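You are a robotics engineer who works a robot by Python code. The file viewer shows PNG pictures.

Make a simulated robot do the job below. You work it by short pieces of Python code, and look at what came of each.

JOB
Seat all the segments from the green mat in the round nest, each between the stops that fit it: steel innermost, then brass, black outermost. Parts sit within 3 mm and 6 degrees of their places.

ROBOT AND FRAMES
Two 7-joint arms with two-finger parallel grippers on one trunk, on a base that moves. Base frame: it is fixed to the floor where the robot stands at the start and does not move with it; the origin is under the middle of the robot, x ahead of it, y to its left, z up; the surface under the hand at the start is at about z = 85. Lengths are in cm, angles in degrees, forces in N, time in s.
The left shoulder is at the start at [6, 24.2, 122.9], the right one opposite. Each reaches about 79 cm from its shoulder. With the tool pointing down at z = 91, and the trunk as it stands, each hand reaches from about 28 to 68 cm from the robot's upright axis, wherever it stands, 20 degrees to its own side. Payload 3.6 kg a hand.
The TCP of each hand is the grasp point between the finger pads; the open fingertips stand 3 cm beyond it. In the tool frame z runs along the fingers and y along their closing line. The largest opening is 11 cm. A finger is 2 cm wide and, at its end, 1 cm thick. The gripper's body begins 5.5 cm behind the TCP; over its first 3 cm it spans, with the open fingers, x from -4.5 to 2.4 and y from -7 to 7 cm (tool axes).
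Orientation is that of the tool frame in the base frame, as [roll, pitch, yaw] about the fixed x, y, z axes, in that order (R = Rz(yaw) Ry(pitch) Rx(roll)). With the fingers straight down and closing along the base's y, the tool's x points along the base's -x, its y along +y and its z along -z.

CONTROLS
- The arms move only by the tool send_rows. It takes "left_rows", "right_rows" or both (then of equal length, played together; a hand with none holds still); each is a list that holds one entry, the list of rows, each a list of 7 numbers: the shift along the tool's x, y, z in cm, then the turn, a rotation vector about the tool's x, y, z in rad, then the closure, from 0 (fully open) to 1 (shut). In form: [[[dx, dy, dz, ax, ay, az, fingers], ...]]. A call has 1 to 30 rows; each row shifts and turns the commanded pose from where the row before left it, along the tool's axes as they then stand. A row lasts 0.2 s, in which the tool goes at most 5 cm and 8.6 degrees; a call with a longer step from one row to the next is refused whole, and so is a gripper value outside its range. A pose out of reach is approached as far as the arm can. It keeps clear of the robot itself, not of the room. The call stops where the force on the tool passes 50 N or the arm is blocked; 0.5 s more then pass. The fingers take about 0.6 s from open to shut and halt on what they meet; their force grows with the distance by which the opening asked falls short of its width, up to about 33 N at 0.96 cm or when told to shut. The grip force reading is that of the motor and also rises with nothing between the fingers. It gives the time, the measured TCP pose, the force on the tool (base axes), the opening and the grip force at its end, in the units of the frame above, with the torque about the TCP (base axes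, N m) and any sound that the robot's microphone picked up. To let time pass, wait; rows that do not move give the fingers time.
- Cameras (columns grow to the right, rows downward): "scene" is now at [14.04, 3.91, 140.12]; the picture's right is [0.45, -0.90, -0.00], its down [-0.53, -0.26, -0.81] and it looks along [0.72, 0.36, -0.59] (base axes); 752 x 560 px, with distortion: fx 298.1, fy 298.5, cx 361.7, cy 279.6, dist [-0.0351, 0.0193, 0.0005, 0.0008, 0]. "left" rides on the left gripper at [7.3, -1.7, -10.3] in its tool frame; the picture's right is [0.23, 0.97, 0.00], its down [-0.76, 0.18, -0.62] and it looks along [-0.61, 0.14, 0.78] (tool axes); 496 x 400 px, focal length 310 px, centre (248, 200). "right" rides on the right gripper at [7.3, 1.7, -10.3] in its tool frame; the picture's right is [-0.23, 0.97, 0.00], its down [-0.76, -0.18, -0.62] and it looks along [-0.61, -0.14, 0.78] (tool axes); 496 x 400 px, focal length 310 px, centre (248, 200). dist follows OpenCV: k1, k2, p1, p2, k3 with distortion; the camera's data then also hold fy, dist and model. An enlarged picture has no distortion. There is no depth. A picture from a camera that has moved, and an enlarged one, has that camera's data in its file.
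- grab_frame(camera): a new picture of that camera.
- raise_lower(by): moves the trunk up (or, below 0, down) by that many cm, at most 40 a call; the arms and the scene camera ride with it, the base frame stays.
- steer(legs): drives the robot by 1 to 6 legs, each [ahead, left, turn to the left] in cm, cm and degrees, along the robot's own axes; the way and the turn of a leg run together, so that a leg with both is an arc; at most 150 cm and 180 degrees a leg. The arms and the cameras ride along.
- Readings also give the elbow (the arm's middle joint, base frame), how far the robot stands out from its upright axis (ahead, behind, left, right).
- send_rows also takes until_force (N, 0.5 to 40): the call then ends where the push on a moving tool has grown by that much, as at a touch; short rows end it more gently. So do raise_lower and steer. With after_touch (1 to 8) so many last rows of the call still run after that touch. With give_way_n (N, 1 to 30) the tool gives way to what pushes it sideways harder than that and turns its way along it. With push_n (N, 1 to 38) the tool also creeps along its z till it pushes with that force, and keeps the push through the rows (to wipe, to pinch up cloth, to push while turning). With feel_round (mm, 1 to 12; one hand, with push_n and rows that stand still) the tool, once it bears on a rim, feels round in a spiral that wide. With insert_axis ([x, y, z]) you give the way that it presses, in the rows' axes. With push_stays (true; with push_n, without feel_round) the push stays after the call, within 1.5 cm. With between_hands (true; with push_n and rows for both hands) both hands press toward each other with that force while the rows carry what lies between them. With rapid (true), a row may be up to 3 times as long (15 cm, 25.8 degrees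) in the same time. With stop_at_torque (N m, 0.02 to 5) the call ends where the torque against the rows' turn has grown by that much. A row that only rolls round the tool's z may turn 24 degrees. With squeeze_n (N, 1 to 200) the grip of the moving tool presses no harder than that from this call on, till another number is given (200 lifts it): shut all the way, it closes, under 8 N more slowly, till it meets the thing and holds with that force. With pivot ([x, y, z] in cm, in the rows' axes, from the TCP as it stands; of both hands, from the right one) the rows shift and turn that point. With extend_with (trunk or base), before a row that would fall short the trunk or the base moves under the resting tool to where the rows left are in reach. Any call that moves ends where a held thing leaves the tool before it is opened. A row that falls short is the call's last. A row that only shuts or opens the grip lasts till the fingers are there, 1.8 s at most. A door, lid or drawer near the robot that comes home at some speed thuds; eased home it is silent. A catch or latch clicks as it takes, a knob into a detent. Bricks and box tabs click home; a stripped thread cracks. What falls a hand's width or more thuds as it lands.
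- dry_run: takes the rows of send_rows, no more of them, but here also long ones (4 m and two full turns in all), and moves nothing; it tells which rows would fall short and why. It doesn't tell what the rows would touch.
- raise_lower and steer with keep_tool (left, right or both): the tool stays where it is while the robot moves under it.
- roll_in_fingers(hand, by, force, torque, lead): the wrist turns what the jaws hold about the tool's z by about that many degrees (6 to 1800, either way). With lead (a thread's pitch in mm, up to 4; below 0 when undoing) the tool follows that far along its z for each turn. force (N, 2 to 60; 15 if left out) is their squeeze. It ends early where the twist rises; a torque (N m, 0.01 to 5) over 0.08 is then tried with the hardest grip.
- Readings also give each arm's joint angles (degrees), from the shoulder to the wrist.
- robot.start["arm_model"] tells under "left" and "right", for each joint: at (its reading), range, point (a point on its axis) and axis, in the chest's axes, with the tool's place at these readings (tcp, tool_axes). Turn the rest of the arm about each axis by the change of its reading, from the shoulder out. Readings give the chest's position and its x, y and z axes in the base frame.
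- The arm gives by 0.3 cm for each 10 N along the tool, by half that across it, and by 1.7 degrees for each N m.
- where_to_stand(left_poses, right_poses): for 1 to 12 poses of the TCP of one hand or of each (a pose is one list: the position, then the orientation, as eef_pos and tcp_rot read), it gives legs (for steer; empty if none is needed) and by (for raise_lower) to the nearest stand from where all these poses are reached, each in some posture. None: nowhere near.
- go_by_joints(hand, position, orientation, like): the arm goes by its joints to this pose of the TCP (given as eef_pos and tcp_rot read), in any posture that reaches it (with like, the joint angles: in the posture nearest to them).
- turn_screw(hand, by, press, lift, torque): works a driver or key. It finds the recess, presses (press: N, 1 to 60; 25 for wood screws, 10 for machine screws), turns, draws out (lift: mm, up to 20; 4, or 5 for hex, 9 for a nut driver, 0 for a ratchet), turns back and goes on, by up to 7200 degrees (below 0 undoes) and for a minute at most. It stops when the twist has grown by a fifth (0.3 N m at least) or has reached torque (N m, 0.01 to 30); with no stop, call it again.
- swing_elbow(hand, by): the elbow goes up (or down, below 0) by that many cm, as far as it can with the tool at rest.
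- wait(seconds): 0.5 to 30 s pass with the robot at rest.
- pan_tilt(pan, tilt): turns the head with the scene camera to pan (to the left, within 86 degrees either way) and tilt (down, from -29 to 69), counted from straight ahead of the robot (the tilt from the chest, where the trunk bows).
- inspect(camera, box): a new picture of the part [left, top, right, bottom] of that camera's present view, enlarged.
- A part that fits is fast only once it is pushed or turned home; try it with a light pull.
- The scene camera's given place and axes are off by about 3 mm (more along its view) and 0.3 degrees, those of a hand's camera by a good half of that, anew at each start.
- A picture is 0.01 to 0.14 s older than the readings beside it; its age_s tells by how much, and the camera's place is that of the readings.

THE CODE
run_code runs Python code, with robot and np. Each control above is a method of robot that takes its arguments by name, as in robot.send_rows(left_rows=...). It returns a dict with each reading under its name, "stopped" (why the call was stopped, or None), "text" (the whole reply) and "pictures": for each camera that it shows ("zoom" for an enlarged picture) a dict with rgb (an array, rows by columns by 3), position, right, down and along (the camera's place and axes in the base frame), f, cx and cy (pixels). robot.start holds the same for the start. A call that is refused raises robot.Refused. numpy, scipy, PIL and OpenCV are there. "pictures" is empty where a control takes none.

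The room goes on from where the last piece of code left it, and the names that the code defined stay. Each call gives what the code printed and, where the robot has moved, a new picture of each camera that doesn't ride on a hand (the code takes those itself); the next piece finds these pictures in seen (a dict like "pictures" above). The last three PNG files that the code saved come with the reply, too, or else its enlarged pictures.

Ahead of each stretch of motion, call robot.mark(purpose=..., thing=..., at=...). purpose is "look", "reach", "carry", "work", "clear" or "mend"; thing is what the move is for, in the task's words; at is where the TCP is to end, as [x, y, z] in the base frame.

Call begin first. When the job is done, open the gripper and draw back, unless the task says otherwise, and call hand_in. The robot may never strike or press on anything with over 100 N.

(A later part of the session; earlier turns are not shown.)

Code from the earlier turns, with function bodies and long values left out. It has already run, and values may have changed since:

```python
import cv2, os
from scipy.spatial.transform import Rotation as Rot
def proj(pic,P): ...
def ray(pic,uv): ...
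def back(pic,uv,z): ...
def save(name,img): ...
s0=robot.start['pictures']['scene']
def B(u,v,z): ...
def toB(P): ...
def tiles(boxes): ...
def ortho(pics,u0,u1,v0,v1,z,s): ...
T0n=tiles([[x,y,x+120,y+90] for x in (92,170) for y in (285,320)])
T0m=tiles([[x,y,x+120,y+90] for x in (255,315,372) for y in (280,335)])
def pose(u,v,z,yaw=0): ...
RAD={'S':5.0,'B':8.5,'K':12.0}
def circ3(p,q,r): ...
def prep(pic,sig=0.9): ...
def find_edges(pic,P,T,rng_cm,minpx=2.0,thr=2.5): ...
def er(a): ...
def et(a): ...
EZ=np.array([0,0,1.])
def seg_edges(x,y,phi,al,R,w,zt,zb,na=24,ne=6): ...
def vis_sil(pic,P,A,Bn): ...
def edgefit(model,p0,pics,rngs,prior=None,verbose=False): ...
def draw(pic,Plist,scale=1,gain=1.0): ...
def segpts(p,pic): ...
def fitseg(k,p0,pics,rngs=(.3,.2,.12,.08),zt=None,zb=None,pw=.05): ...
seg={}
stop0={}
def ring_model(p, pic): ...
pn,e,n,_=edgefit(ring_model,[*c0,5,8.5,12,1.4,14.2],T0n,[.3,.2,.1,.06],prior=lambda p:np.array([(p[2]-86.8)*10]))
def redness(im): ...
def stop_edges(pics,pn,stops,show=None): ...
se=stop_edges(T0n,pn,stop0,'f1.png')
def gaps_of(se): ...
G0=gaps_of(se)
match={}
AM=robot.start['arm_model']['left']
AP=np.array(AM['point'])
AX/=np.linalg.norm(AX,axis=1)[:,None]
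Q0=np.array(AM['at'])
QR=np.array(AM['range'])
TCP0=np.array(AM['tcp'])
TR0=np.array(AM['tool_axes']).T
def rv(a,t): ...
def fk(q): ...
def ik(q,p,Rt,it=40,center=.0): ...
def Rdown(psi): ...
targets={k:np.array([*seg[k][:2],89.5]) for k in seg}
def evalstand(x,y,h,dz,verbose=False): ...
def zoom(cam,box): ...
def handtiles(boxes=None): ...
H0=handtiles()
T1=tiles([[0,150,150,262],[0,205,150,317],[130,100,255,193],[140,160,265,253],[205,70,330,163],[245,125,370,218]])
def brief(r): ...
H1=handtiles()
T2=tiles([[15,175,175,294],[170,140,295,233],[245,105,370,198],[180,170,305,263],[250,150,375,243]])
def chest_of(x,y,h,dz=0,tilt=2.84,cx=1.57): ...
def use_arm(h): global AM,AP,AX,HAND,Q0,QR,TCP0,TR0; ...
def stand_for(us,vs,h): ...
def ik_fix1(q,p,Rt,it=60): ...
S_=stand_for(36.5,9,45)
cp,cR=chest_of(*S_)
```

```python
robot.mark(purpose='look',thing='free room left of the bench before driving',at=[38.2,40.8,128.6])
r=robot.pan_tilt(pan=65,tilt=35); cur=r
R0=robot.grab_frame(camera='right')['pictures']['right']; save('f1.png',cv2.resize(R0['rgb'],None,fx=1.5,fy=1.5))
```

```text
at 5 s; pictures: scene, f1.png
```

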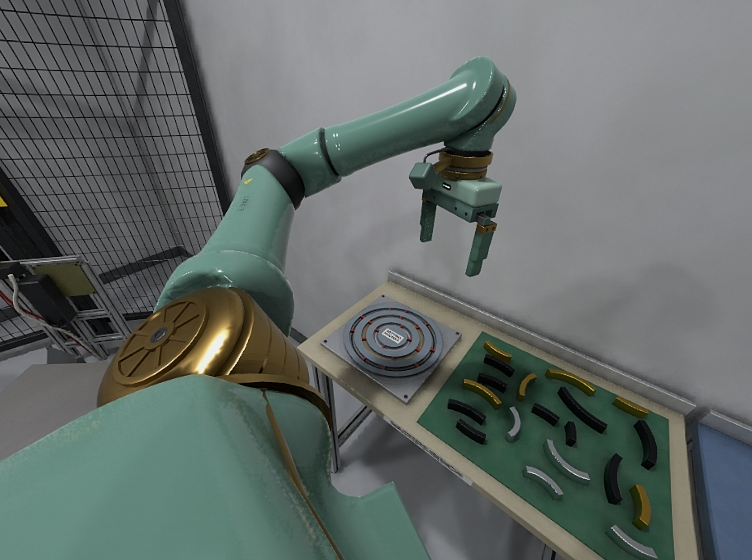

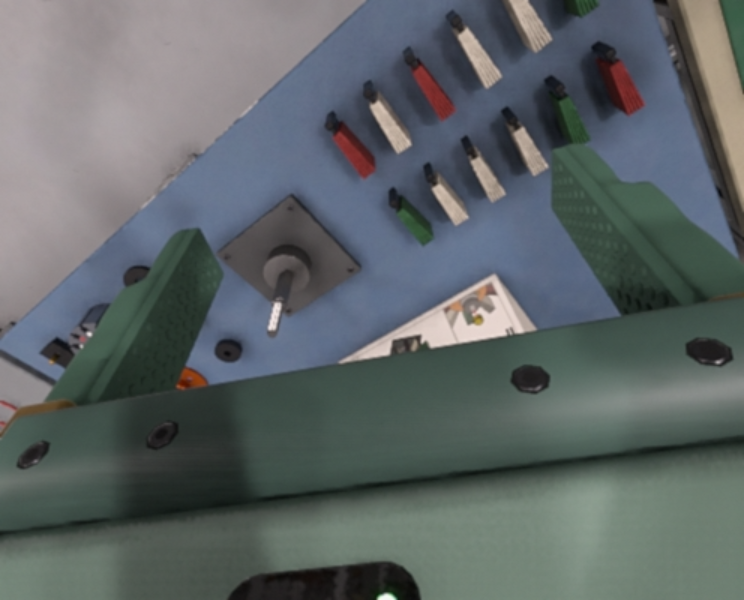

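```python
s3=seen['scene']
for z in (0,75,85): print(z,back(s3,[[33,365],[100,362],[0,400],[90,410],[0,440],[130,360],[0,350],[185,255]],z).round(0).tolist())
T3=tiles([[315,285,475,404],[430,330,580,442],[500,360,670,487],[510,430,680,557]])
z1=zoom('scene',[0,230,250,460]); z2=zoom('right',[300,0,420,97])
save('f1.png',z1['rgb']*1.4); save('f2.png',z2['rgb'])
```

```text
0 [[-131.0, 206.0, 0.0], [-93.0, 191.0, 0.0], [-136.0, 182.0, 0.0], [-90.0, 153.0, 0.0], [-125.0, 153.0, 0.0], [-76.0, 184.0, 0.0], [-155.0, 231.0, 0.0], [-46.0, 318.0, 0.0]]
75 [[-62.0, 107.0, 75.0], [-43.0, 100.0, 75.0], [-65.0, 96.0, 75.0], [-42.0, 81.0, 75.0], [-59.0, 81.0, 75.0], [-35.0, 97.0, 75.0], [-74.0, 120.0, 75.0], [-20.0, 164.0, 75.0]]
85 [[-53.0, 94.0, 85.0], [-37.0, 88.0, 85.0], [-55.0, 84.0, 85.0], [-35.0, 71.0, 85.0], [-51.0, 71.0, 85.0], [-29.0, 85.0, 85.0], [-63.0, 105.0, 85.0], [-16.0, 143.0, 85.0]]
at 5 s; pictures: f1.png, f2.png
```

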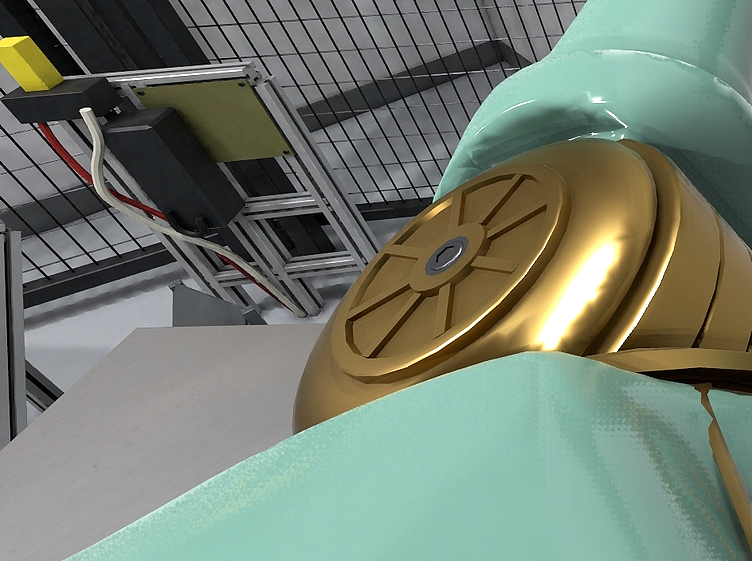

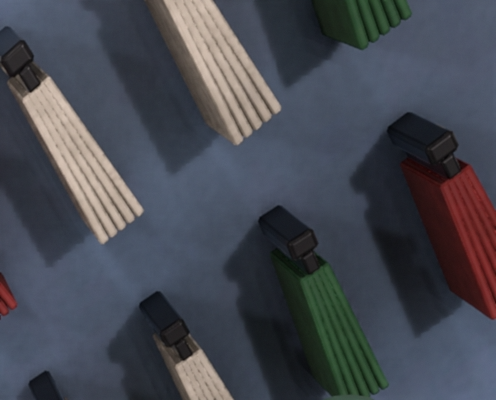

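```python
for p in [(10,120,120),(-20,110,120),(20,115,120),(0,130,120),(-10,100,120),(-30,100,120),(0,110,120)]:
    r=robot.where_to_stand(left_poses=[[*p,180,0,180]]); print(p,r['text'].replace('\n',' '))
for p in [(10,100,120),(0,110,120),(20,110,120)]:
    r=robot.where_to_stand(right_poses=[[*p,180,0,180]]); print(p,r['text'].replace('\n',' '))
def wrap(a): return (a+np.pi)%(2*np.pi)-np.pi
def q7_for(p,psi,q1=65):
    q,e,_=ik_fix1([q1,50,-105,100,80,-70,0],cR.T@(p-cp),cR.T@Rdown(psi)); return q
for k in seg:
    ga=G0[k[0]][match[k],0]; o=''
    for sg in (0,np.pi):
        a_=q7_for(targets[k],seg[k][2]+sg)[6]; b_=q7_for(targets['n'+k],ga+sg)[6]
        o+='  | q7 %5.0f -> %5.0f'%((a_+180)%360-180,(b_+180)%360-180)
    print(k,'turn %5.0f'%np.degrees(wrap(ga-seg[k][2])),o)
```

```text
(10, 120, 120) legs: [[-7.5, 52.5, 0.0]] by: 0.0
(-20, 110, 120) legs: [[0.0, 45.0, 0.0]] by: 0.0
(20, 115, 120) legs: [[0.0, 45.0, 0.0]] by: 0.0
(0, 130, 120) legs: [[-7.5, 60.0, 0.0]] by: 0.0
(-10, 100, 120) legs: [[0.0, 30.0, 0.0]] by: 0.0
(-30, 100, 120) legs: [[-22.5, 30.0, 0.0]] by: 0.0
(0, 110, 120) legs: [[0.0, 37.5, 0.0]] by: 0.0
(10, 100, 120) legs: [[7.5, 97.5, 0.0]] by: -30.0
(0, 110, 120) legs: [[-15.0, 60.0, 0.0], [0.0, 0.0, 90.0]] by: 0.0
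(20, 110, 120) legs: [[-7.5, 60.0, 0.0], [0.0, 0.0, 90.0]] by: 0.0
S1 turn   148   | q7  -180 ->    78  | q7     0 ->  -102
S2 turn   146   | q7   -56 ->  -125  | q7   124 ->    55
S3 turn    80   | q7     1 ->   -21  | q7  -179 ->   159
S4 turn   128   | q7  -102 ->   153  | q7    78 ->   -27
B1 turn    73   | q7    -3 ->   -23  | q7   177 ->   157
B2 turn   171   | q7   126 ->    54  | q7   -54 ->  -126
B3 turn   176   | q7   -79 ->  -161  | q7   101 ->    19
B4 turn  -142   | q7    80 ->  -100  | q7  -100 ->    80
B5 turn    57   | q7  -163 ->   147  | q7    17 ->   -33
B6 turn  -164   | q7  -162 ->   104  | q7    18 ->   -76
K1 turn    -3   | q7   175 ->  -167  | q7    -5 ->    13
K2 turn  -102   | q7   176 ->   -53  | q7    -4 ->   127
K3 turn  -142   | q7  -157 ->     5  | q7    23 ->  -175
K4 turn   -77   | q7    35 ->   109  | q7  -145 ->   -71
K5 turn  -165   | q7   164 ->    49  | q7   -16 ->  -131
K6 turn   103   | q7  -137 ->   159  | q7    43 ->   -21
K7 turn    -5   | q7   -15 ->    84  | q7   165 ->   -96
K8 turn    29   | q7  -180 ->  -113  | q7     0 ->    67
K9 turn   -30   | q7    36 ->   131  | q7  -144 ->   -49
at 5 s; pictures: scene
```

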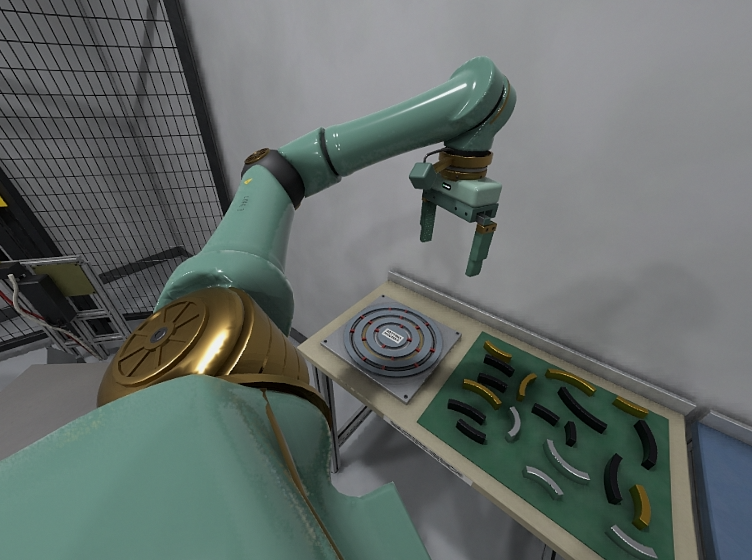

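```python
print('wall foot',toB(back(s0,[[20,401],[60,402],[20,413],[60,414]],0)).round(1).tolist())
opts={}
for k in seg:
    ga=G0[k[0]][match[k],0]; opts[k]=[]
    for sg in (0,np.pi):
        pa=seg[k][2]+sg; pb=ga+sg
        a_=(q7_for(targets[k],pa)[6]+180)%360-180; b_=(q7_for(targets['n'+k],pb)[6]+180)%360-180
        # yaw at which q7=0 for both places
        za=q7_for(targets[k],np.pi/2)[6]; zb=q7_for(targets['n'+k],np.pi/2)[6]
        opts[k].append(dict(sg=sg,qa=a_,qb=b_))
d1=q7_for(targets['S3'],0.)[6]; d2=q7_for(targets['S3'],.2)[6]; SG7=np.sign((d2-d1+180)%360-180); print('dq7/dyaw',SG7)
def yaw0(p):  # yaw (deg, near 0..-180) for q7=0
    q=q7_for(p,0.)[6]; return (-q*SG7+180+50)%360-180-50
Y0={k:yaw0(p) for k,p in targets.items()}; print({k:round(v) for k,v in Y0.items()})
for k in seg:
    for o in opts[k]: o['ya']=Y0[k]+SG7*o['qa']; o['yb']=Y0['n'+k]+SG7*o['qb']
    opts[k]=[o for o in opts[k] if max(abs(o['qa']),abs(o['qb']))<140]
def tcost(p,q,dy): return max(np.linalg.norm(p-q)/22,abs(dy)/38)+abs(dy)/400
states={(frozenset(),None,None):(0,[])}
for m in 'SBK':
    ks=[k for k in seg if k[0]==m]
    for _ in ks:
        new={}
        for (done,last,lo),(c,path) in states.items():
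            for k in ks:
                if k in done: continue
                for j,o in enumerate(opts[k]):
                    cc=c+tcost(targets[k],targets['n'+k],o['yb']-o['ya'])+(0 if last is None else tcost(targets['n'+last],targets[k],o['ya']-opts[last][lo]['yb']))
                    key=(done|{k},k,j)
                    if key not in new or new[key][0]>cc: new[key]=(cc,path+[(k,j)])
        states=new
c,path=min(states.values(),key=lambda t:t[0]); print(c)
plan={k:opts[k][j] for k,j in path}; order=[k for k,j in path]
for k in order: print(k,{a_:round(float(b_)) for a_,b_ in plan[k].items()})
```

```text
wall foot [[95.3, 176.9, 0.0], [95.0, 156.2, 0.0], [89.1, 170.6, 0.0], [88.8, 150.6, 0.0]]
dq7/dyaw -1.0
{'S1': -160, 'S2': -209, 'S3': -174, 'S4': -153, 'B1': -167, 'B2': -204, 'B3': 126, 'B4': -170, 'B5': -142, 'B6': -221, 'K1': -163, 'K2': -152, 'K3': -125, 'K4': -119, 'K5': -176, 'K6': -188, 'K7': -198, 'K8': 125, 'K9': -205, 'nS1': -115, 'nS2': -131, 'nS3': -117, 'nS4': -130, 'nB1': -115, 'nB2': -105, 'nB3': -140, 'nB4': -132, 'nB5': -136, 'nB6': -119, 'nK1': -148, 'nK2': -123, 'nK3': -105, 'nK4': -123, 'nK5': -97, 'nK6': -149, 'nK7': -104, 'nK8': -139, 'nK9': -141}
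Traceback (most recent call last):
  File "code20", line 33, in <module>
    c,path=min(states.values(),key=lambda t:t[0]); print(c)
           ~~~^^^^^^^^^^^^^^^^^^^^^^^^^^^^^^^^^^^
ValueError: min() iterable argument is empty
at 5 s; pictures: none, as the robot has not moved
```

```python
for k in Y0:
    if Y0[k]>0: Y0[k]-=360
opts={}
for k in seg:
    ga=G0[k[0]][match[k],0]; opts[k]=[]
    for sg in (0,np.pi):
        qa=np.degrees(wrap(np.radians(Y0[k])-seg[k][2]-sg)); qb=np.degrees(wrap(np.radians(Y0['n'+k])-ga-sg))
        if max(abs(qa),abs(qb))<(160 if k=='K3' else 140): opts[k].append(dict(sg=sg,qa=qa,qb=qb,ya=Y0[k]-qa,yb=Y0['n'+k]-qb))
states={(frozenset(),None,None):(0,[])}
for m in 'SBK':
    ks=[k for k in seg if k[0]==m]
    for _ in ks:
        new={}
        for (done,last,lo),(c,path) in states.items():
            for k in ks:
                if k in done: continue
                if k=='K3' and 'K4' in done and False: continue
                for j,o in enumerate(opts[k]):
                    cc=c+tcost(targets[k],targets['n'+k],o['yb']-o['ya'])+(0 if last is None else tcost(targets['n'+last],targets[k],o['ya']-opts[last][lo]['yb']))
                    key=(done|{k},k,j)
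                    if key not in new or new[key][0]>cc: new[key]=(cc,path+[(k,j)])
        states=new
c,path=min(states.values(),key=lambda t:t[0]); print(c)
plan={k:opts[k][j] for k,j in path}; order=[k for k,j in path]
for k in order: print(k,{a_:round(float(b_)) for a_,b_ in plan[k].items()})
z1=zoom('scene',[370,255,490,345]); z2=zoom('scene',[640,380,752,464]); z3=zoom('scene',[390,130,550,290])
save('f1.png',z1['rgb']);save('f2.png',z2['rgb']);save('f3.png',z3['rgb'])
```

```text
104.21412929513579
S2 {'sg': 3, 'qa': 124, 'qb': 55, 'ya': -332, 'yb': -186}
S4 {'sg': 3, 'qa': 78, 'qb': -27, 'ya': -231, 'yb': -103}
S3 {'sg': 0, 'qa': 1, 'qb': -21, 'ya': -175, 'yb': -96}
S1 {'sg': 3, 'qa': 0, 'qb': -102, 'ya': -160, 'yb': -12}
B4 {'sg': 3, 'qa': -100, 'qb': 80, 'ya': -71, 'yb': -212}
B3 {'sg': 3, 'qa': 101, 'qb': 19, 'ya': -335, 'yb': -159}
B6 {'sg': 3, 'qa': 18, 'qb': -76, 'ya': -239, 'yb': -43}
B5 {'sg': 3, 'qa': 17, 'qb': -33, 'ya': -159, 'yb': -102}
B1 {'sg': 0, 'qa': -3, 'qb': -23, 'ya': -164, 'yb': -92}
B2 {'sg': 3, 'qa': -54, 'qb': -126, 'ya': -150, 'yb': 21}
K3 {'sg': 0, 'qa': -157, 'qb': 5, 'ya': 33, 'yb': -110}
K2 {'sg': 3, 'qa': -4, 'qb': 127, 'ya': -148, 'yb': -250}
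K9 {'sg': 0, 'qa': 36, 'qb': 131, 'ya': -242, 'yb': -272}
K8 {'sg': 3, 'qa': 0, 'qb': 67, 'ya': -235, 'yb': -206}
K7 {'sg': 0, 'qa': -15, 'qb': 84, 'ya': -183, 'yb': -188}
K4 {'sg': 0, 'qa': 35, 'qb': 109, 'ya': -155, 'yb': -232}
K6 {'sg': 3, 'qa': 43, 'qb': -21, 'ya': -231, 'yb': -128}
K1 {'sg': 3, 'qa': -5, 'qb': 13, 'ya': -158, 'yb': -160}
K5 {'sg': 3, 'qa': -16, 'qb': -131, 'ya': -160, 'yb': 34}
at 5 s; pictures: f1.png, f2.png, f3.png
```

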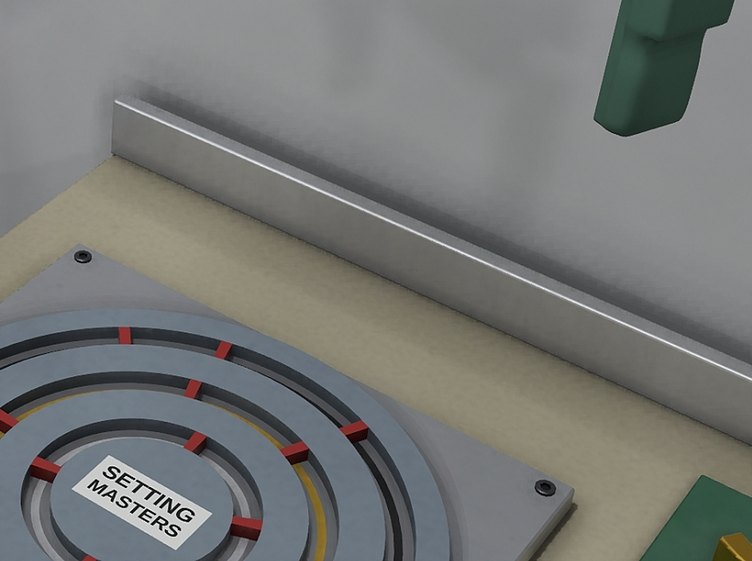

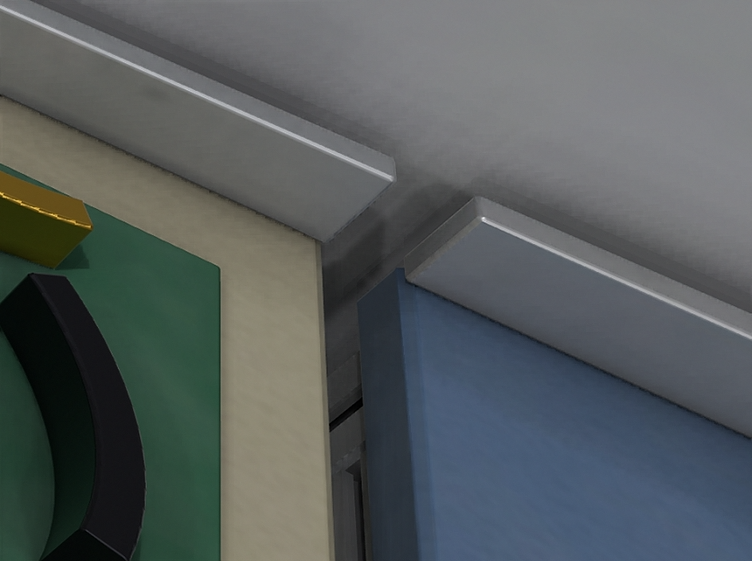

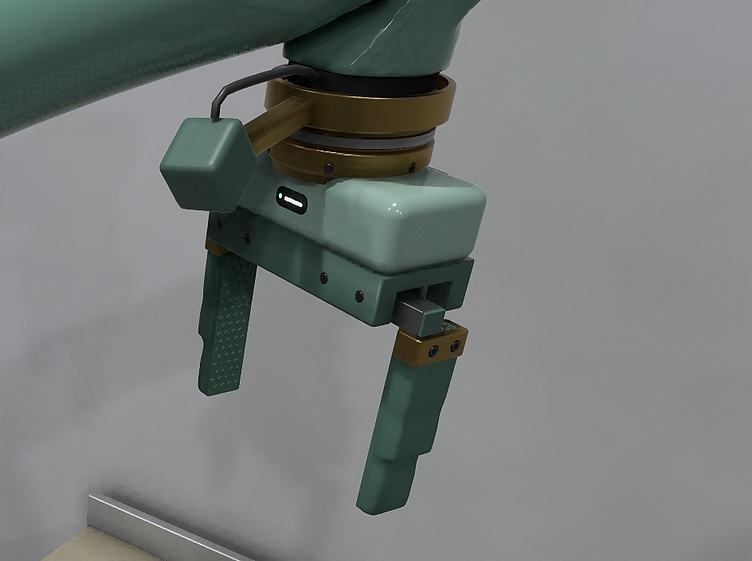

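```python
def brief(r):
    print('t',r['time'],'stop',r['stopped'],'pos',r['right_eef_pos'],'rot',r['right_tcp_rot'],'F',r['right_contact_force'],'T',r['right_torque'],'open',r['right_opening'],r['right_finger_force'],'q',r['right_joint angles'],'elb',r['right_elbow'],'chest',r['chest position'])
pf=B(np.array(54.),np.array(-8.),np.array(107.)); psf=np.radians(85)
like=q7_for(pf,psf,q1=70); like[6]=(like[6]+180)%360-180; print(like.round(0))
bx,by,bh=cur['robot x, y, heading']
pc=np.array([bx,by,0])+rv(EZ,np.radians(bh-45))@(pf-[9.8,38.1,0]); yawc=85-45+bh+90
print(pc,yawc)
robot.mark(purpose='reach',thing='first steel segment on the green mat',at=[float(v) for v in pc])
r=robot.go_by_joints(hand='right',position=[float(v) for v in pc],orientation=[180,0,float(yawc)],like=[float(v) for v in like]); cur=r; brief(r); print(r['text'][-600:])
```

```text
[ 70. 126. -96. 141. 100. -76.  88.]
[ 14.14857885 -46.18734628 107.        ] 129.8
t 9.7 stop None pos [14.07, -46.14, 107.07] rot [-179.8, 0.0, 130.0] F [-0.1, 0.3, 0.1] T [0.0, -0.02, 0.05] open 11.0 0.1 q [68.8, 126.2, -95.6, 141.8, 99.4, -75.0, 88.9] elb [-11.07, -51.17, 139.35] chest [1.75, -0.06, 133.1]
left_elbow: [14.41, 53.56, 137.42]
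right_eef_pos: [14.07, -46.14, 107.07]
right_tcp_rot: [-179.8, 0.0, 130.0]
right_contact_force: [-0.1, 0.3, 0.1]
right_torque: [0.0, -0.02, 0.05]
right_opening: 11.0
right_finger_force: 0.1
right_joint angles: [68.8, 126.2, -95.6, 141.8, 99.4, -75.0, 88.9]
right_elbow: [-11.07, -51.17, 139.35]
trunk travel left (down, up): [-44.4, 31.9]
robot x, y, heading: [0.31, 0.11, -0.2]
stands out: [43.0, 27.0, 59.9, 57.2]
chest position: [1.75, -0.06, 133.1]
chest axes: [[0.9988, 0.0, -0.0492], [0.0, 1.0, -0.0001], [0.0492, 0.0001, 0.9988]]
head pan, tilt: [65.1, 35.0]
at 10 s; pictures: scene
```

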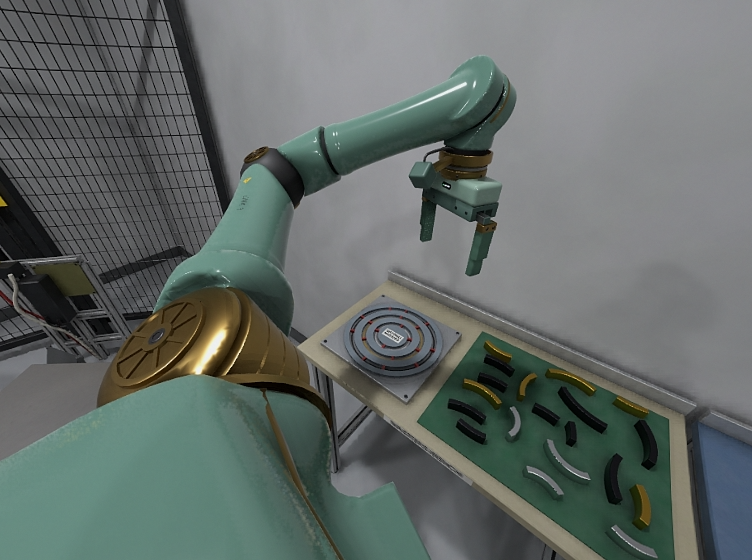

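```python
def twist_to(cur,goal):
    x,y,h=cur['robot x, y, heading']; d=rv(EZ,-np.radians(h))[:2,:2]@(np.array(goal[:2])-[x,y]); th=np.radians(goal[2]-h)
    Vm=np.array([[np.sin(th),-(1-np.cos(th))],[1-np.cos(th),np.sin(th)]])/th
    return np.r_[np.linalg.solve(Vm,d),np.degrees(th)],d
goal=(9.8,38.1,45); tw,d=twist_to(cur,goal); print(tw,d)
robot.mark(purpose='reach',thing='stand before the nest and the green mat',at=[float(v) for v in pf])
r=robot.steer(legs=[[float(v) for v in tw*0.6]]); cur=r; brief(r); print(r['robot x, y, heading'])
th=np.radians(tw[2]*.6); print('arc',np.array([[np.sin(th),-(1-np.cos(th))],[1-np.cos(th),np.sin(th)]])/th@tw[:2]*.6,'straight',tw[:2]*.6)
def htiles(boxes=None):
    boxes=boxes or [[x,y,x+180,y+145] for x in (0,158,316) for y in (0,120)]
    return [zoom('right',b) for b in boxes]
HA=htiles()
save('f1.png',cv2.resize(robot.grab_frame(camera='right')['pictures']['right']['rgb'],None,fx=1.5,fy=1.5))
```

```text
[23.86485008 32.33923727 45.2       ] [ 9.35733234 38.02289483]
t 12.0 stop None pos [43.08, -12.38, 107.1] rot [-179.8, 0.1, 157.2] F [0.2, 0.3, -0.1] T [-0.02, -0.02, 0.0] open 11.0 0.0 q [68.7, 126.1, -95.5, 141.7, 99.4, -75.0, 88.8] elb [22.94, -28.12, 139.6] chest [10.91, 23.07, 133.17]
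[9.29, 22.0, 27.3]
arc [ 9.28311764 22.01308192] straight [14.31891005 19.40354236]
at 12 s; pictures: scene, f1.png
```

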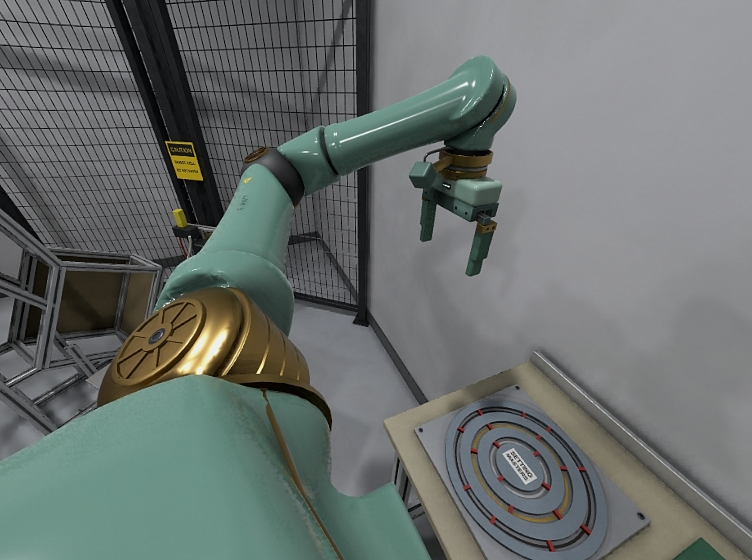

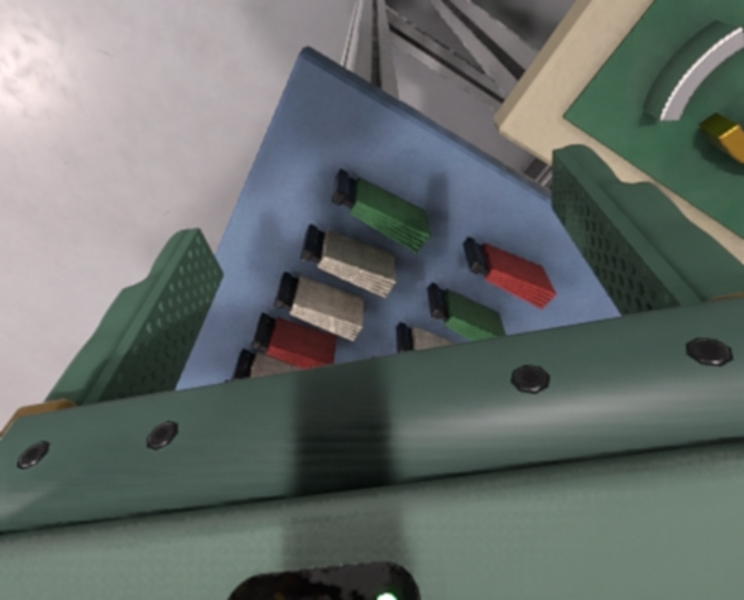

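```python
T4=tiles([[435,385,560,478],[490,385,615,478],[440,460,574,560],[500,460,634,560]])
print('wall foot',toB(back(seen['scene'],[[370,325],[400,373],[420,405]],0)).round(1).tolist())
tw,d=twist_to(cur,goal)
r=robot.steer(legs=[[float(v) for v in tw]]); cur=r; brief(r); print(r['robot x, y, heading'])
robot.mark(purpose='look',thing='nest and green mat',at=cur['right_eef_pos'])
r=robot.pan_tilt(pan=-28,tilt=52); cur=r
HB=htiles()
save('f1.png',cv2.resize(robot.grab_frame(camera='right')['pictures']['right']['rgb'],None,fx=1.5,fy=1.5))
```

```text
wall foot [[89.4, 168.3, 0.0], [89.6, 122.9, 0.0], [89.7, 99.8, 0.0]]
t 14.0 stop None pos [52.36, 15.79, 106.93] rot [-179.6, 0.2, 174.9] F [-0.4, -0.3, 0.0] T [0.01, 0.02, 0.03] open 11.0 0.0 q [68.7, 126.1, -95.5, 141.7, 99.4, -75.0, 88.8] elb [38.52, -5.36, 139.43] chest [11.01, 39.64, 133.14]
[9.94, 38.49, 45.3]
at 16 s; pictures: scene, f1.png
```

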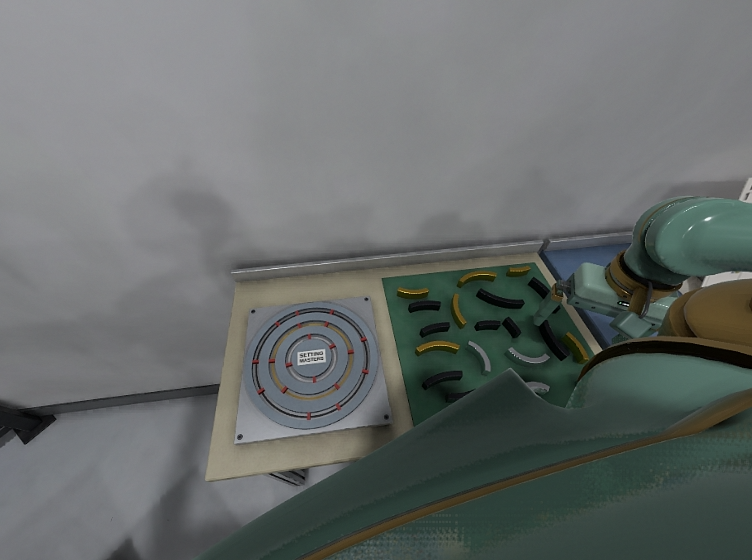

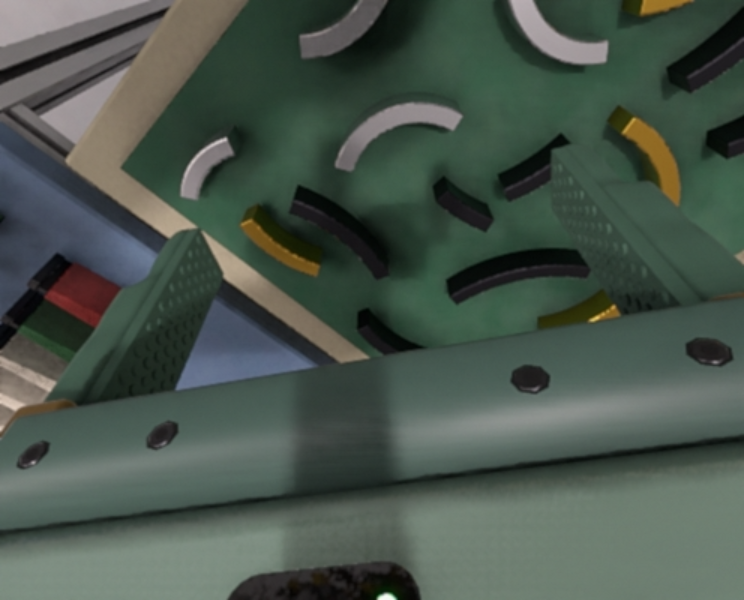

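```python
T5=tiles([[235,295,360,388],[275,295,400,388],[235,345,360,438],[275,345,400,438],[385,262,510,355],[400,310,525,403],[470,255,595,348]])
z1=zoom('right',[215,50,315,130]); z2=zoom('right',[150,110,270,207]); z3=zoom('right',[380,55,480,135])
save('f1.png',cv2.resize(np.hstack([z1['rgb'],z2['rgb'],z3['rgb']]),None,fx=1.2,fy=1.2)*1.3)
def Rof(r): return Rot.from_euler('xyz',r['right_tcp_rot'],degrees=True).as_matrix()
def camR(p): return np.stack([p['right'],p['down'],p['along']],1)
for pic,pos,rot in [(HA[0],[43.08,-12.38,107.1],[-179.8,0.1,157.2]),(HB[0],cur['right_eef_pos'],cur['right_tcp_rot']),(R0,[50.47,-35.47,128.2],[179.9,-0.3,-180.0])]:
    Rt=Rot.from_euler('xyz',rot,degrees=True).as_matrix(); print((Rt.T@(pic['position']-pos)).round(3),Rot.from_matrix(Rt.T@camR(pic)).as_rotvec(degrees=True).round(2))
brief(cur)
```

```text
[  7.352   1.781 -10.169] [-27.24 -34.5   98.78]
[  7.364   1.667 -10.282] [-27.42 -34.51  98.85]
[  7.395   1.588 -10.569] [-27.54 -34.54  98.81]
t 16.0 stop None pos [52.56, 15.67, 106.93] rot [-179.7, 0.1, 174.9] F [0.1, -0.2, -0.2] T [0.02, 0.03, -0.02] open 11.0 0.0 q [68.7, 126.1, -95.5, 141.7, 99.4, -75.0, 88.8] elb [38.52, -5.36, 139.43] chest [11.05, 39.53, 133.18]
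at 16 s; pictures: f1.png
```

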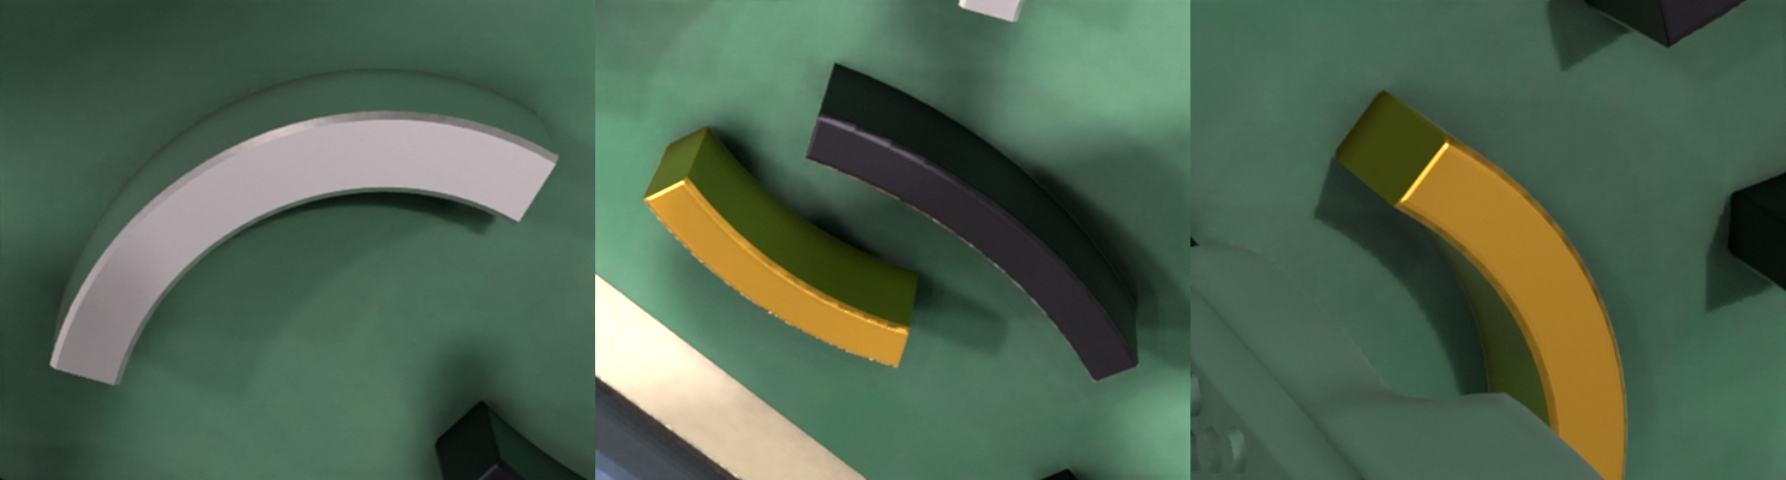

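```python
for pic,el in [(HA[0],[22.94,-28.12,139.6]),(HB[0],[38.52,-5.36,139.43])]:
    print(pic['position'],(camR(pic).T@(np.array(el)-pic['position'])).round(3),camR(pic)[2])
print(z1['position'],HB[3]['position'])
CH=0.1
def seg_edges2(x,y,phi,al,R,w,zt,zb,cam,na=26,ne=5,ch=None):
    """silhouette edges (with chamfers on the long top edges) and top end edges, for a camera at cam"""
    ch=CH if ch is None else ch
    c=np.array([x,y,0])-R*er(phi); Ps=[];Ts=[];M=[];L=[]
    an=phi+al*np.linspace(-.95,.95,na); f=np.linspace(-.3,.3,ne)[:,None]; E=er(an);Tn=et(an)
    def add(P,T,mk,l): n=len(P); Ps.append(P);Ts.append(np.broadcast_to(T,(n,3)));M.append(np.broadcast_to(mk,(n,)));L.extend([l]*n)
    for sg in (1,-1):
        P=c+(R+sg*w/2)*E+(zt-ch)*EZ; d=cam-P; s=sg*(d*E).sum(1)/d[:,2]
        add(P,Tn,(s<-.02)&(s>-1),'lo')                      # far side: lower edge of the chamfer is the outline
        add(c+(R+sg*(w/2-ch))*E+zt*EZ,Tn,s<=-1,'hi')
        add(P,Tn,s>.05,'near')
        add(c+(R+sg*w/2)*E+zb*EZ,Tn,s>.12,'ba')
        e=phi+sg*al; P=c+(R+f*w)*er(e)+zt*EZ; add(P,er(e),True,'te')
        se_=sg*((cam-P[ne//2])@et(e))/(cam[2]-zt)
        add(c+(R+f*w)*er(e)+zb*EZ,er(e),se_>.12,'be')
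        for s2 in (1,-1):
            P=c+(R+s2*w/2)*er(e)+((zt+zb)/2+f*1.2*(zt-zb))*EZ; sr=s2*((cam-P[ne//2])@er(e))/(cam[2]-zt)
            add(P,EZ,(sr*se_<0)&(max(sr,se_)>.12),'v')
    return np.vstack(Ps),np.vstack(Ts),np.concatenate(M),np.array(L)
def corr(pic,m,dv=None):
    R=camR(pic); u_,_,vt=np.linalg.svd(R); R=u_@vt
    if dv is not None: m=m+dv
    o=dict(pic); o['position']=pic['position']+R@m[:3]; R2=R@Rot.from_rotvec(np.radians(m[3:])).as_matrix()
    o['right'],o['down'],o['along']=R2.T; return o
# masks of the robot's own parts in the hand cameras (full-frame pixel polygons)
def fullpx(pic,uv): return (uv-[pic['cx'],pic['cy']])/pic['f']*309.7+[248,200]
def inpoly(poly,q):
    from matplotlib.path import Path
    return Path(poly).contains_points(q)
try:
    import matplotlib; print('mpl ok')
except Exception as e:
    def inpoly(poly,q):
        pl=np.array(poly,np.float32); return np.array([cv2.pointPolygonTest(pl,(float(a),float(b)),False)>=0 for a,b in q],bool)
    print('no mpl')
```

```text
[ 36.99  -7.85 117.25] [-24.759  14.287 -17.052] [-0.0045  0.6236 -0.7817]
[ 45.36  18.04 117.19] [-24.447  14.518 -16.75 ] [-0.0037  0.6252 -0.7805]
[ 45.36  18.04 117.19] [ 45.36  18.04 117.19]
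no mpl
at 16 s; pictures: none, as the robot has not moved
```

```python
import time
from scipy.sparse import lil_matrix
BODY_R=[(-10,275),(510,190),(510,420),(-10,420)]
FING_R=[[(25,275),(70,195),(110,150),(135,148),(153,182),(122,265)],[(364,98),(390,92),(445,118),(510,170),(510,205),(412,215),(364,145)]]
mir=lambda pl:[(496-x,y) for x,y in pl]
def handmask(cam,open_=True):
    pls=[BODY_R]+(FING_R if open_ else [])
    return pls if cam=='right' else [mir(p) for p in pls]
def mask_img(pls):
    m=np.zeros((400,496),np.uint8)
    for p in pls: cv2.fillPoly(m,[np.array(p,np.int32)],1)
    return cv2.dilate(m,np.ones((5,5),np.uint8))
views=[dict(n='T0',cam='scene',pics=T0n+T0m),dict(n='T1',cam='scene',pics=T1),dict(n='T2',cam='scene',pics=T2),dict(n='T3',cam='scene',pics=T3),dict(n='T4',cam='scene',pics=T4),dict(n='T5',cam='scene',pics=T5,skip=['S1','S2','K4','K8','K9','B6']),
 dict(n='H0',cam='left',pics=H0,mask=mask_img(handmask('left'))),dict(n='H1',cam='left',pics=H1,mask=mask_img(handmask('left'))),
 dict(n='HA',cam='right',pics=HA,mask=mask_img(handmask('right'))),dict(n='HB',cam='right',pics=HB,mask=mask_img(handmask('right')))]
W=dict(nest=np.array(pn,float),sec=np.array([1.2,87.7,85.2]),sw=np.array([.565]))
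for k in seg: W[k]=np.array(seg[k],float)
for m in 'SBK': W['st'+m]=se[m].mean(1)
for c_ in ('scene','left','right'): W['m_'+c_]=np.zeros(6)
def nest_edges(W,cam=None):
    p=W['nest']; c=p[:3]; Ps=[];Ts=[];M=[];f=np.linspace(-.5,.5,6)[:,None]
    for m,R in zip('SBK',p[3:6]):
        an=np.radians(np.arange(0,360,24/RAD[m])); far=np.abs(wrap(an[:,None]-stop0[m][None])).min(1)*RAD[m]>0.9
        for sg in (1,-1): Ps.append(c+(R+sg*p[6]/2)*er(an));Ts.append(et(an));M.append(far)
        for a_ in W['st'+m]:
            for sg in (1,-1): Ps.append(c+(R+f)*er(a_)+sg*W['sw'][0]/2*et(a_));Ts.append(np.tile(er(a_),(6,1)));M.append(np.ones(6,bool))
    an=np.radians(np.arange(0,360,3.)); Ps.append(c+p[7]*er(an));Ts.append(et(an));M.append(an>-1)
    return np.vstack(Ps),np.vstack(Ts),np.concatenate(M)
def obj_edges(W,k,cam):
    if k=='nest': return nest_edges(W)
    R=W['nest'][3+'SBK'.index(k[0])]
    P,T,M,L=seg_edges2(*W[k],R,*W['sec'],cam)
    if k[0]=='S': M=M&np.isin(L,['lo','near','te'])
    else: M=M&(L!='near')
    return P,T,M
def vpic(W,v,pic): return corr(pic,W['m_'+v['cam']],W.get('v_'+v['n']))
def collect(W,views,rg):
    obs=[]
    for v in views:
        for pic in v['pics']: prep(pic)
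        cps=[vpic(W,v,p) for p in v['pics']]
        for k in v.get('objs',['nest']+list(seg)):
            if k in v.get('skip',[]): continue
            P,T,M=obj_edges(W,k,cps[0]['position']); M=M.copy()
            if 'okfn' in v: M&=v['okfn'](P,cps[0])
            I=[];X=[];N=[]
            for cp_ in cps:
                mk=M.copy()
                if 'mask' in v:
                    q=np.round(fullpx(cp_,proj(cp_,P))).astype(int); ins=(q[:,0]>=0)&(q[:,0]<496)&(q[:,1]>=0)&(q[:,1]<400)
                    mk&=ins; mk[mk]&=v['mask'][q[mk,1],q[mk,0]]==0
                ii=np.where(mk)[0]
                if len(ii)==0: continue
                i,uv,n=find_edges(cp_,P[ii],T[ii],rg)
                I.append(ii[i]);X.append((uv-[cp_['cx'],cp_['cy']])/cp_['f']);N.append(n); M[ii[i]]=False
            if I and sum(map(len,I))>8:
                I=np.concatenate(I); obs.append(dict(v=v,k=k,i=I,x=np.vstack(X),n=np.vstack(N),sc=np.median((P[I]-cps[0]['position'])@cps[0]['along'])))
    return obs
def ores(W,o,cache=None):
    cp_=vpic(W,o['v'],o['v']['pics'][0])
    P=(cache[o['k']] if cache and o['k'] in cache else obj_edges(W,o['k'],cp_['position'])[0])[o['i']]
    d=(P-cp_['position'])@camR(cp_); return ((d[:,:2]/d[:,2:]-o['x'])*o['n']).sum(1)*o['sc']
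def deps(o):
    d=['m_'+o['v']['cam'],'v_'+o['v']['n'],'nest']
    return d+(['sw','stS','stB','stK'] if o['k']=='nest' else [o['k'],'sec'])
def solve(W,obs,free,priors,fs,iters=3):
    off={};n=0
    for k in free: off[k]=n;n+=len(W[k])
    for _ in range(iters):
        H=np.zeros((n,n));g=np.zeros(n)
        for o in obs:
            if 'J' not in o or _==0:
                r0=ores(W,o); cols=[];J=[]; cache={o['k']:obj_edges(W,o['k'],vpic(W,o['v'],o['v']['pics'][0])['position'])[0]}
                for k in deps(o):
                    if k in off:
                        for j in range(len(W[k])):
                            old=W[k][j]; W[k][j]=old+1e-4; J.append((ores(W,o,cache if k[:2] in('m_','v_') else None)-r0)/1e-4); W[k][j]=old; cols.append(off[k]+j)
                o['J']=np.array(J).T;o['cols']=cols
            r0=ores(W,o); w=1/(1+(r0/fs)**2)/0.05**2*o['v'].get('w',1)
            if len(o['cols']): J=o['J'];c=o['cols']; H[np.ix_(c,c)]+=J.T@(J*w[:,None]); g[c]+=J.T@(w*r0)
        for k in free:
            s=slice(off[k],off[k]+len(W[k])); mu,sd=priors.get(k,(W[k],np.ones(len(W[k]))*.3))
            H[s,s]+=np.diag(1/np.array(sd,float)**2); g[s]+=(W[k]-mu)/np.array(sd,float)**2
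        d=-np.linalg.solve(H,g)
        for k in free: W[k]=W[k]+d[off[k]:off[k]+len(W[k])]
    C=np.linalg.inv(H); return {k:np.sqrt(np.diag(C)[off[k]:off[k]+len(W[k])]) for k in free}
def report(W,obs):
    for nme in dict.fromkeys(o['v']['n'] for o in obs):
        r=np.concatenate([ores(W,o) for o in obs if o['v']['n']==nme]); print(nme,len(r),'med %.3f'%np.median(abs(r)),'in %.2f'%np.mean(abs(r)<.04),W.get('v_'+nme,np.zeros(0)).round(2))
PRI={'m_scene':(np.zeros(6),[.3,.3,.5,.3,.3,.3]),'m_left':(np.zeros(6),[.18,.18,.3,.18,.18,.18]),'m_right':(np.zeros(6),[.18,.18,.3,.18,.18,.18])}
def showview(name,W,v,pi,scale=1.5):
    cp_=vpic(W,v,v['pics'][pi]); Pl=[]
    for k in v.get('objs',['nest']+list(seg)):
        P,T,M=obj_edges(W,k,cp_['position']); Pl.append(P[M])
    return draw(cp_,Pl,scale,1.3)
# first bring each view onto the model by a shift search
def coarse(W,v,rng=1.2):
    best=None; W['v_'+v['n']]=np.zeros(6); cps=[vpic(W,v,p) for p in v['pics']]; acc=0; st_=np.arange(-rng,rng+.01,.04)
    for cp_,p in zip(cps,v['pics']):
        g=prep(p); G=np.sqrt((cv2.Sobel(g,cv2.CV_32F,1,0)**2+cv2.Sobel(g,cv2.CV_32F,0,1)**2).sum(2)); G=cv2.GaussianBlur(np.minimum(G,60),(0,0),1.5)
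        P=np.vstack([(lambda e:e[0][e[2]])(obj_edges(W,k,cp_['position'])) for k in ['nest']+list(seg)]); q=proj(cp_,P); h,w=G.shape; pad=rng*np.pi/180*cp_['f']
        q=q[(q[:,0]>pad)&(q[:,0]<w-pad)&(q[:,1]>pad)&(q[:,1]<h-pad)]
        if len(q)==0: continue
        d=np.radians(st_)*cp_['f']; X=(q[:,0,None,None]+d[None,None,:]+0*d[None,:,None]);Y=(q[:,1,None,None]+d[None,:,None]+0*d[None,None,:])
        acc=acc+G[np.round(Y).astype(int).clip(0,h-1),np.round(X).astype(int).clip(0,w-1)].sum(0)
    iy,ix=np.unravel_index(np.argmax(acc),acc.shape); W['v_'+v['n']]=np.array([0,0,0,st_[iy],-st_[ix],0]); print(v['n'],W['v_'+v['n']].round(2))
t0=time.time()
for v in views: coarse(W,v,1.6 if v['cam']!='scene' else 1.0)
for rg in (.4,.25,.15):
    obs=collect(W,views,rg); solve(W,obs,['v_'+v['n'] for v in views],{'v_'+v['n']:(np.zeros(6),np.ones(6)) for v in views},rg/4,4)
report(W,obs); print(time.time()-t0)
```

```text
T0 [ 0.  0.  0.  0. -0.  0.]
T1 [ 0.    0.    0.   -0.36  0.36  0.  ]
T2 [ 0.    0.    0.   -0.24  0.28  0.  ]
T3 [ 0.    0.    0.    0.16 -0.32  0.  ]
T4 [ 0.    0.    0.    0.6  -0.52  0.  ]
T5 [ 0.    0.    0.   -0.08 -0.12  0.  ]
H0 [0.   0.   0.   0.64 0.4  0.  ]
H1 [0.   0.   0.   0.44 0.32 0.  ]
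HA [ 0.    0.    0.    0.2  -0.36  0.  ]
HB [0.   0.   0.   0.44 0.2  0.  ]
T0 2301 med 0.010 in 0.90 [ 0.02  0.08 -0.01  0.04 -0.01  0.04]
T1 2073 med 0.010 in 0.88 [0.23 0.42 0.11 0.08 0.05 0.02]
T2 2248 med 0.009 in 0.90 [0.27 0.38 0.05 0.05 0.03 0.01]
T3 2316 med 0.012 in 0.87 [-0.18 -0.17  0.19  0.02 -0.04  0.1 ]
T4 936 med 0.005 in 0.92 [-0.27 -0.29  0.63  0.06  0.01  0.03]
T5 1852 med 0.014 in 0.90 [-0.27 -0.01  0.04 -0.11  0.14  0.06]
H0 1439 med 0.016 in 0.88 [ 0.31 -0.24 -0.16  0.3   0.02 -0.15]
H1 1775 med 0.018 in 0.85 [ 0.23 -0.07 -0.13  0.33  0.11 -0.12]
HA 78 med 0.014 in 0.92 [-0.49  0.23 -0.4  -0.18  0.27 -0.62]
HB 682 med 0.021 in 0.83 [ 0.11 -0.09 -0.1   0.24  0.01 -0.09]
11.840165376663208
at 16 s; pictures: none, as the robot has not moved
```

```python
import copy
STRUCT=['nest','sec','sw','stS','stB','stK']+list(seg)
MNT=['m_scene','m_left','m_right']; VN=['v_'+v['n'] for v in views]
pri=dict(PRI); pri.update({k:(np.zeros(6),[.08,.08,.08,.12,.12,.12]) for k in VN})
for rg in (.15,.1):
    obs=collect(W,views,rg); sd=solve(W,obs,STRUCT+MNT+VN,pri,rg/4,5)
report(W,obs)
for k in ['nest','sec','sw']+MNT: print(k,W[k].round(3),sd[k].round(3))
W2=copy.deepcopy(W); pri2=dict(PRI); pri2.update({k:(np.zeros(6),[.001]*6) for k in VN})
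solve(W2,obs,STRUCT+MNT+VN,pri2,.04,8); report(W2,obs)
for k in ['nest','sec','sw']+MNT: print(k,W2[k].round(3))
save('f1.png',np.vstack([np.hstack([showview('',W,views[-1],i,1.3) for i in (0,2,4)]),np.hstack([showview('',W,views[-1],i,1.3) for i in (1,3,5)])]))
```

```text
T0 2300 med 0.006 in 0.97 [-0.   -0.02 -0.03  0.   -0.    0.  ]
T1 2062 med 0.006 in 0.96 [-0.02  0.02 -0.01  0.02  0.01  0.01]
T2 2247 med 0.006 in 0.96 [ 0.01  0.   -0.01  0.01 -0.01 -0.  ]
T3 2312 med 0.007 in 0.95 [ 0.01 -0.01  0.03  0.   -0.    0.01]
T4 936 med 0.005 in 0.97 [ 0.    0.01  0.05  0.    0.   -0.02]
T5 1846 med 0.006 in 0.97 [ 0.02  0.   -0.02 -0.01  0.01  0.01]
H0 1439 med 0.007 in 0.96 [ 0.02 -0.06 -0.02  0.01  0.   -0.04]
H1 1776 med 0.008 in 0.93 [-0.05  0.04  0.03  0.04  0.06 -0.  ]
HA 79 med 0.010 in 0.97 [-0.02  0.01 -0.   -0.03 -0.01  0.01]
HB 683 med 0.013 in 0.93 [0.01 0.01 0.01 0.09 0.05 0.  ]
nest [41.767 60.794 87.02   4.99   8.489 11.984  1.392 14.181] [0.061 0.063 0.105 0.006 0.009 0.013 0.002 0.015]
sec [ 1.159 87.828 85.3  ] [0.003 0.105 0.106]
sw [0.57] [0.003]
m_scene [0.257 0.02  0.452 0.088 0.031 0.082] [0.053 0.073 0.085 0.05  0.061 0.064]
m_left [-0.141 -0.108  0.151  0.1    0.126 -0.084] [0.071 0.084 0.096 0.079 0.083 0.086]
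m_right [-0.017  0.141  0.159  0.149  0.095  0.032] [0.079 0.095 0.101 0.099 0.099 0.1  ]
T0 2300 med 0.007 in 0.97 [-0. -0. -0.  0. -0.  0.]
T1 2062 med 0.007 in 0.96 [-0.  0.  0. -0.  0. -0.]
T2 2247 med 0.006 in 0.96 [-0.  0. -0.  0. -0. -0.]
T3 2312 med 0.008 in 0.95 [ 0.  0.  0. -0.  0.  0.]
T4 936 med 0.006 in 0.97 [ 0. -0.  0.  0.  0. -0.]
T5 1846 med 0.006 in 0.97 [ 0. -0.  0.  0.  0. -0.]
H0 1439 med 0.013 in 0.90 [ 0. -0. -0.  0.  0. -0.]
H1 1776 med 0.019 in 0.85 [-0.  0.  0. -0. -0.  0.]
HA 79 med 0.026 in 0.70 [-0.  0.  0. -0. -0.  0.]
HB 683 med 0.014 in 0.93 [ 0. -0. -0.  0.  0.  0.]
nest [41.828 60.801 87.008  4.996  8.496 11.994  1.392 14.194]
sec [ 1.158 87.794 85.263]
sw [0.571]
m_scene [0.311 0.003 0.427 0.108 0.022 0.089]
m_left [-0.164 -0.338  0.109 -0.186  0.156 -0.099]
m_right [0.002 0.166 0.22  0.162 0.134 0.065]
at 16 s; pictures: f1.png
```

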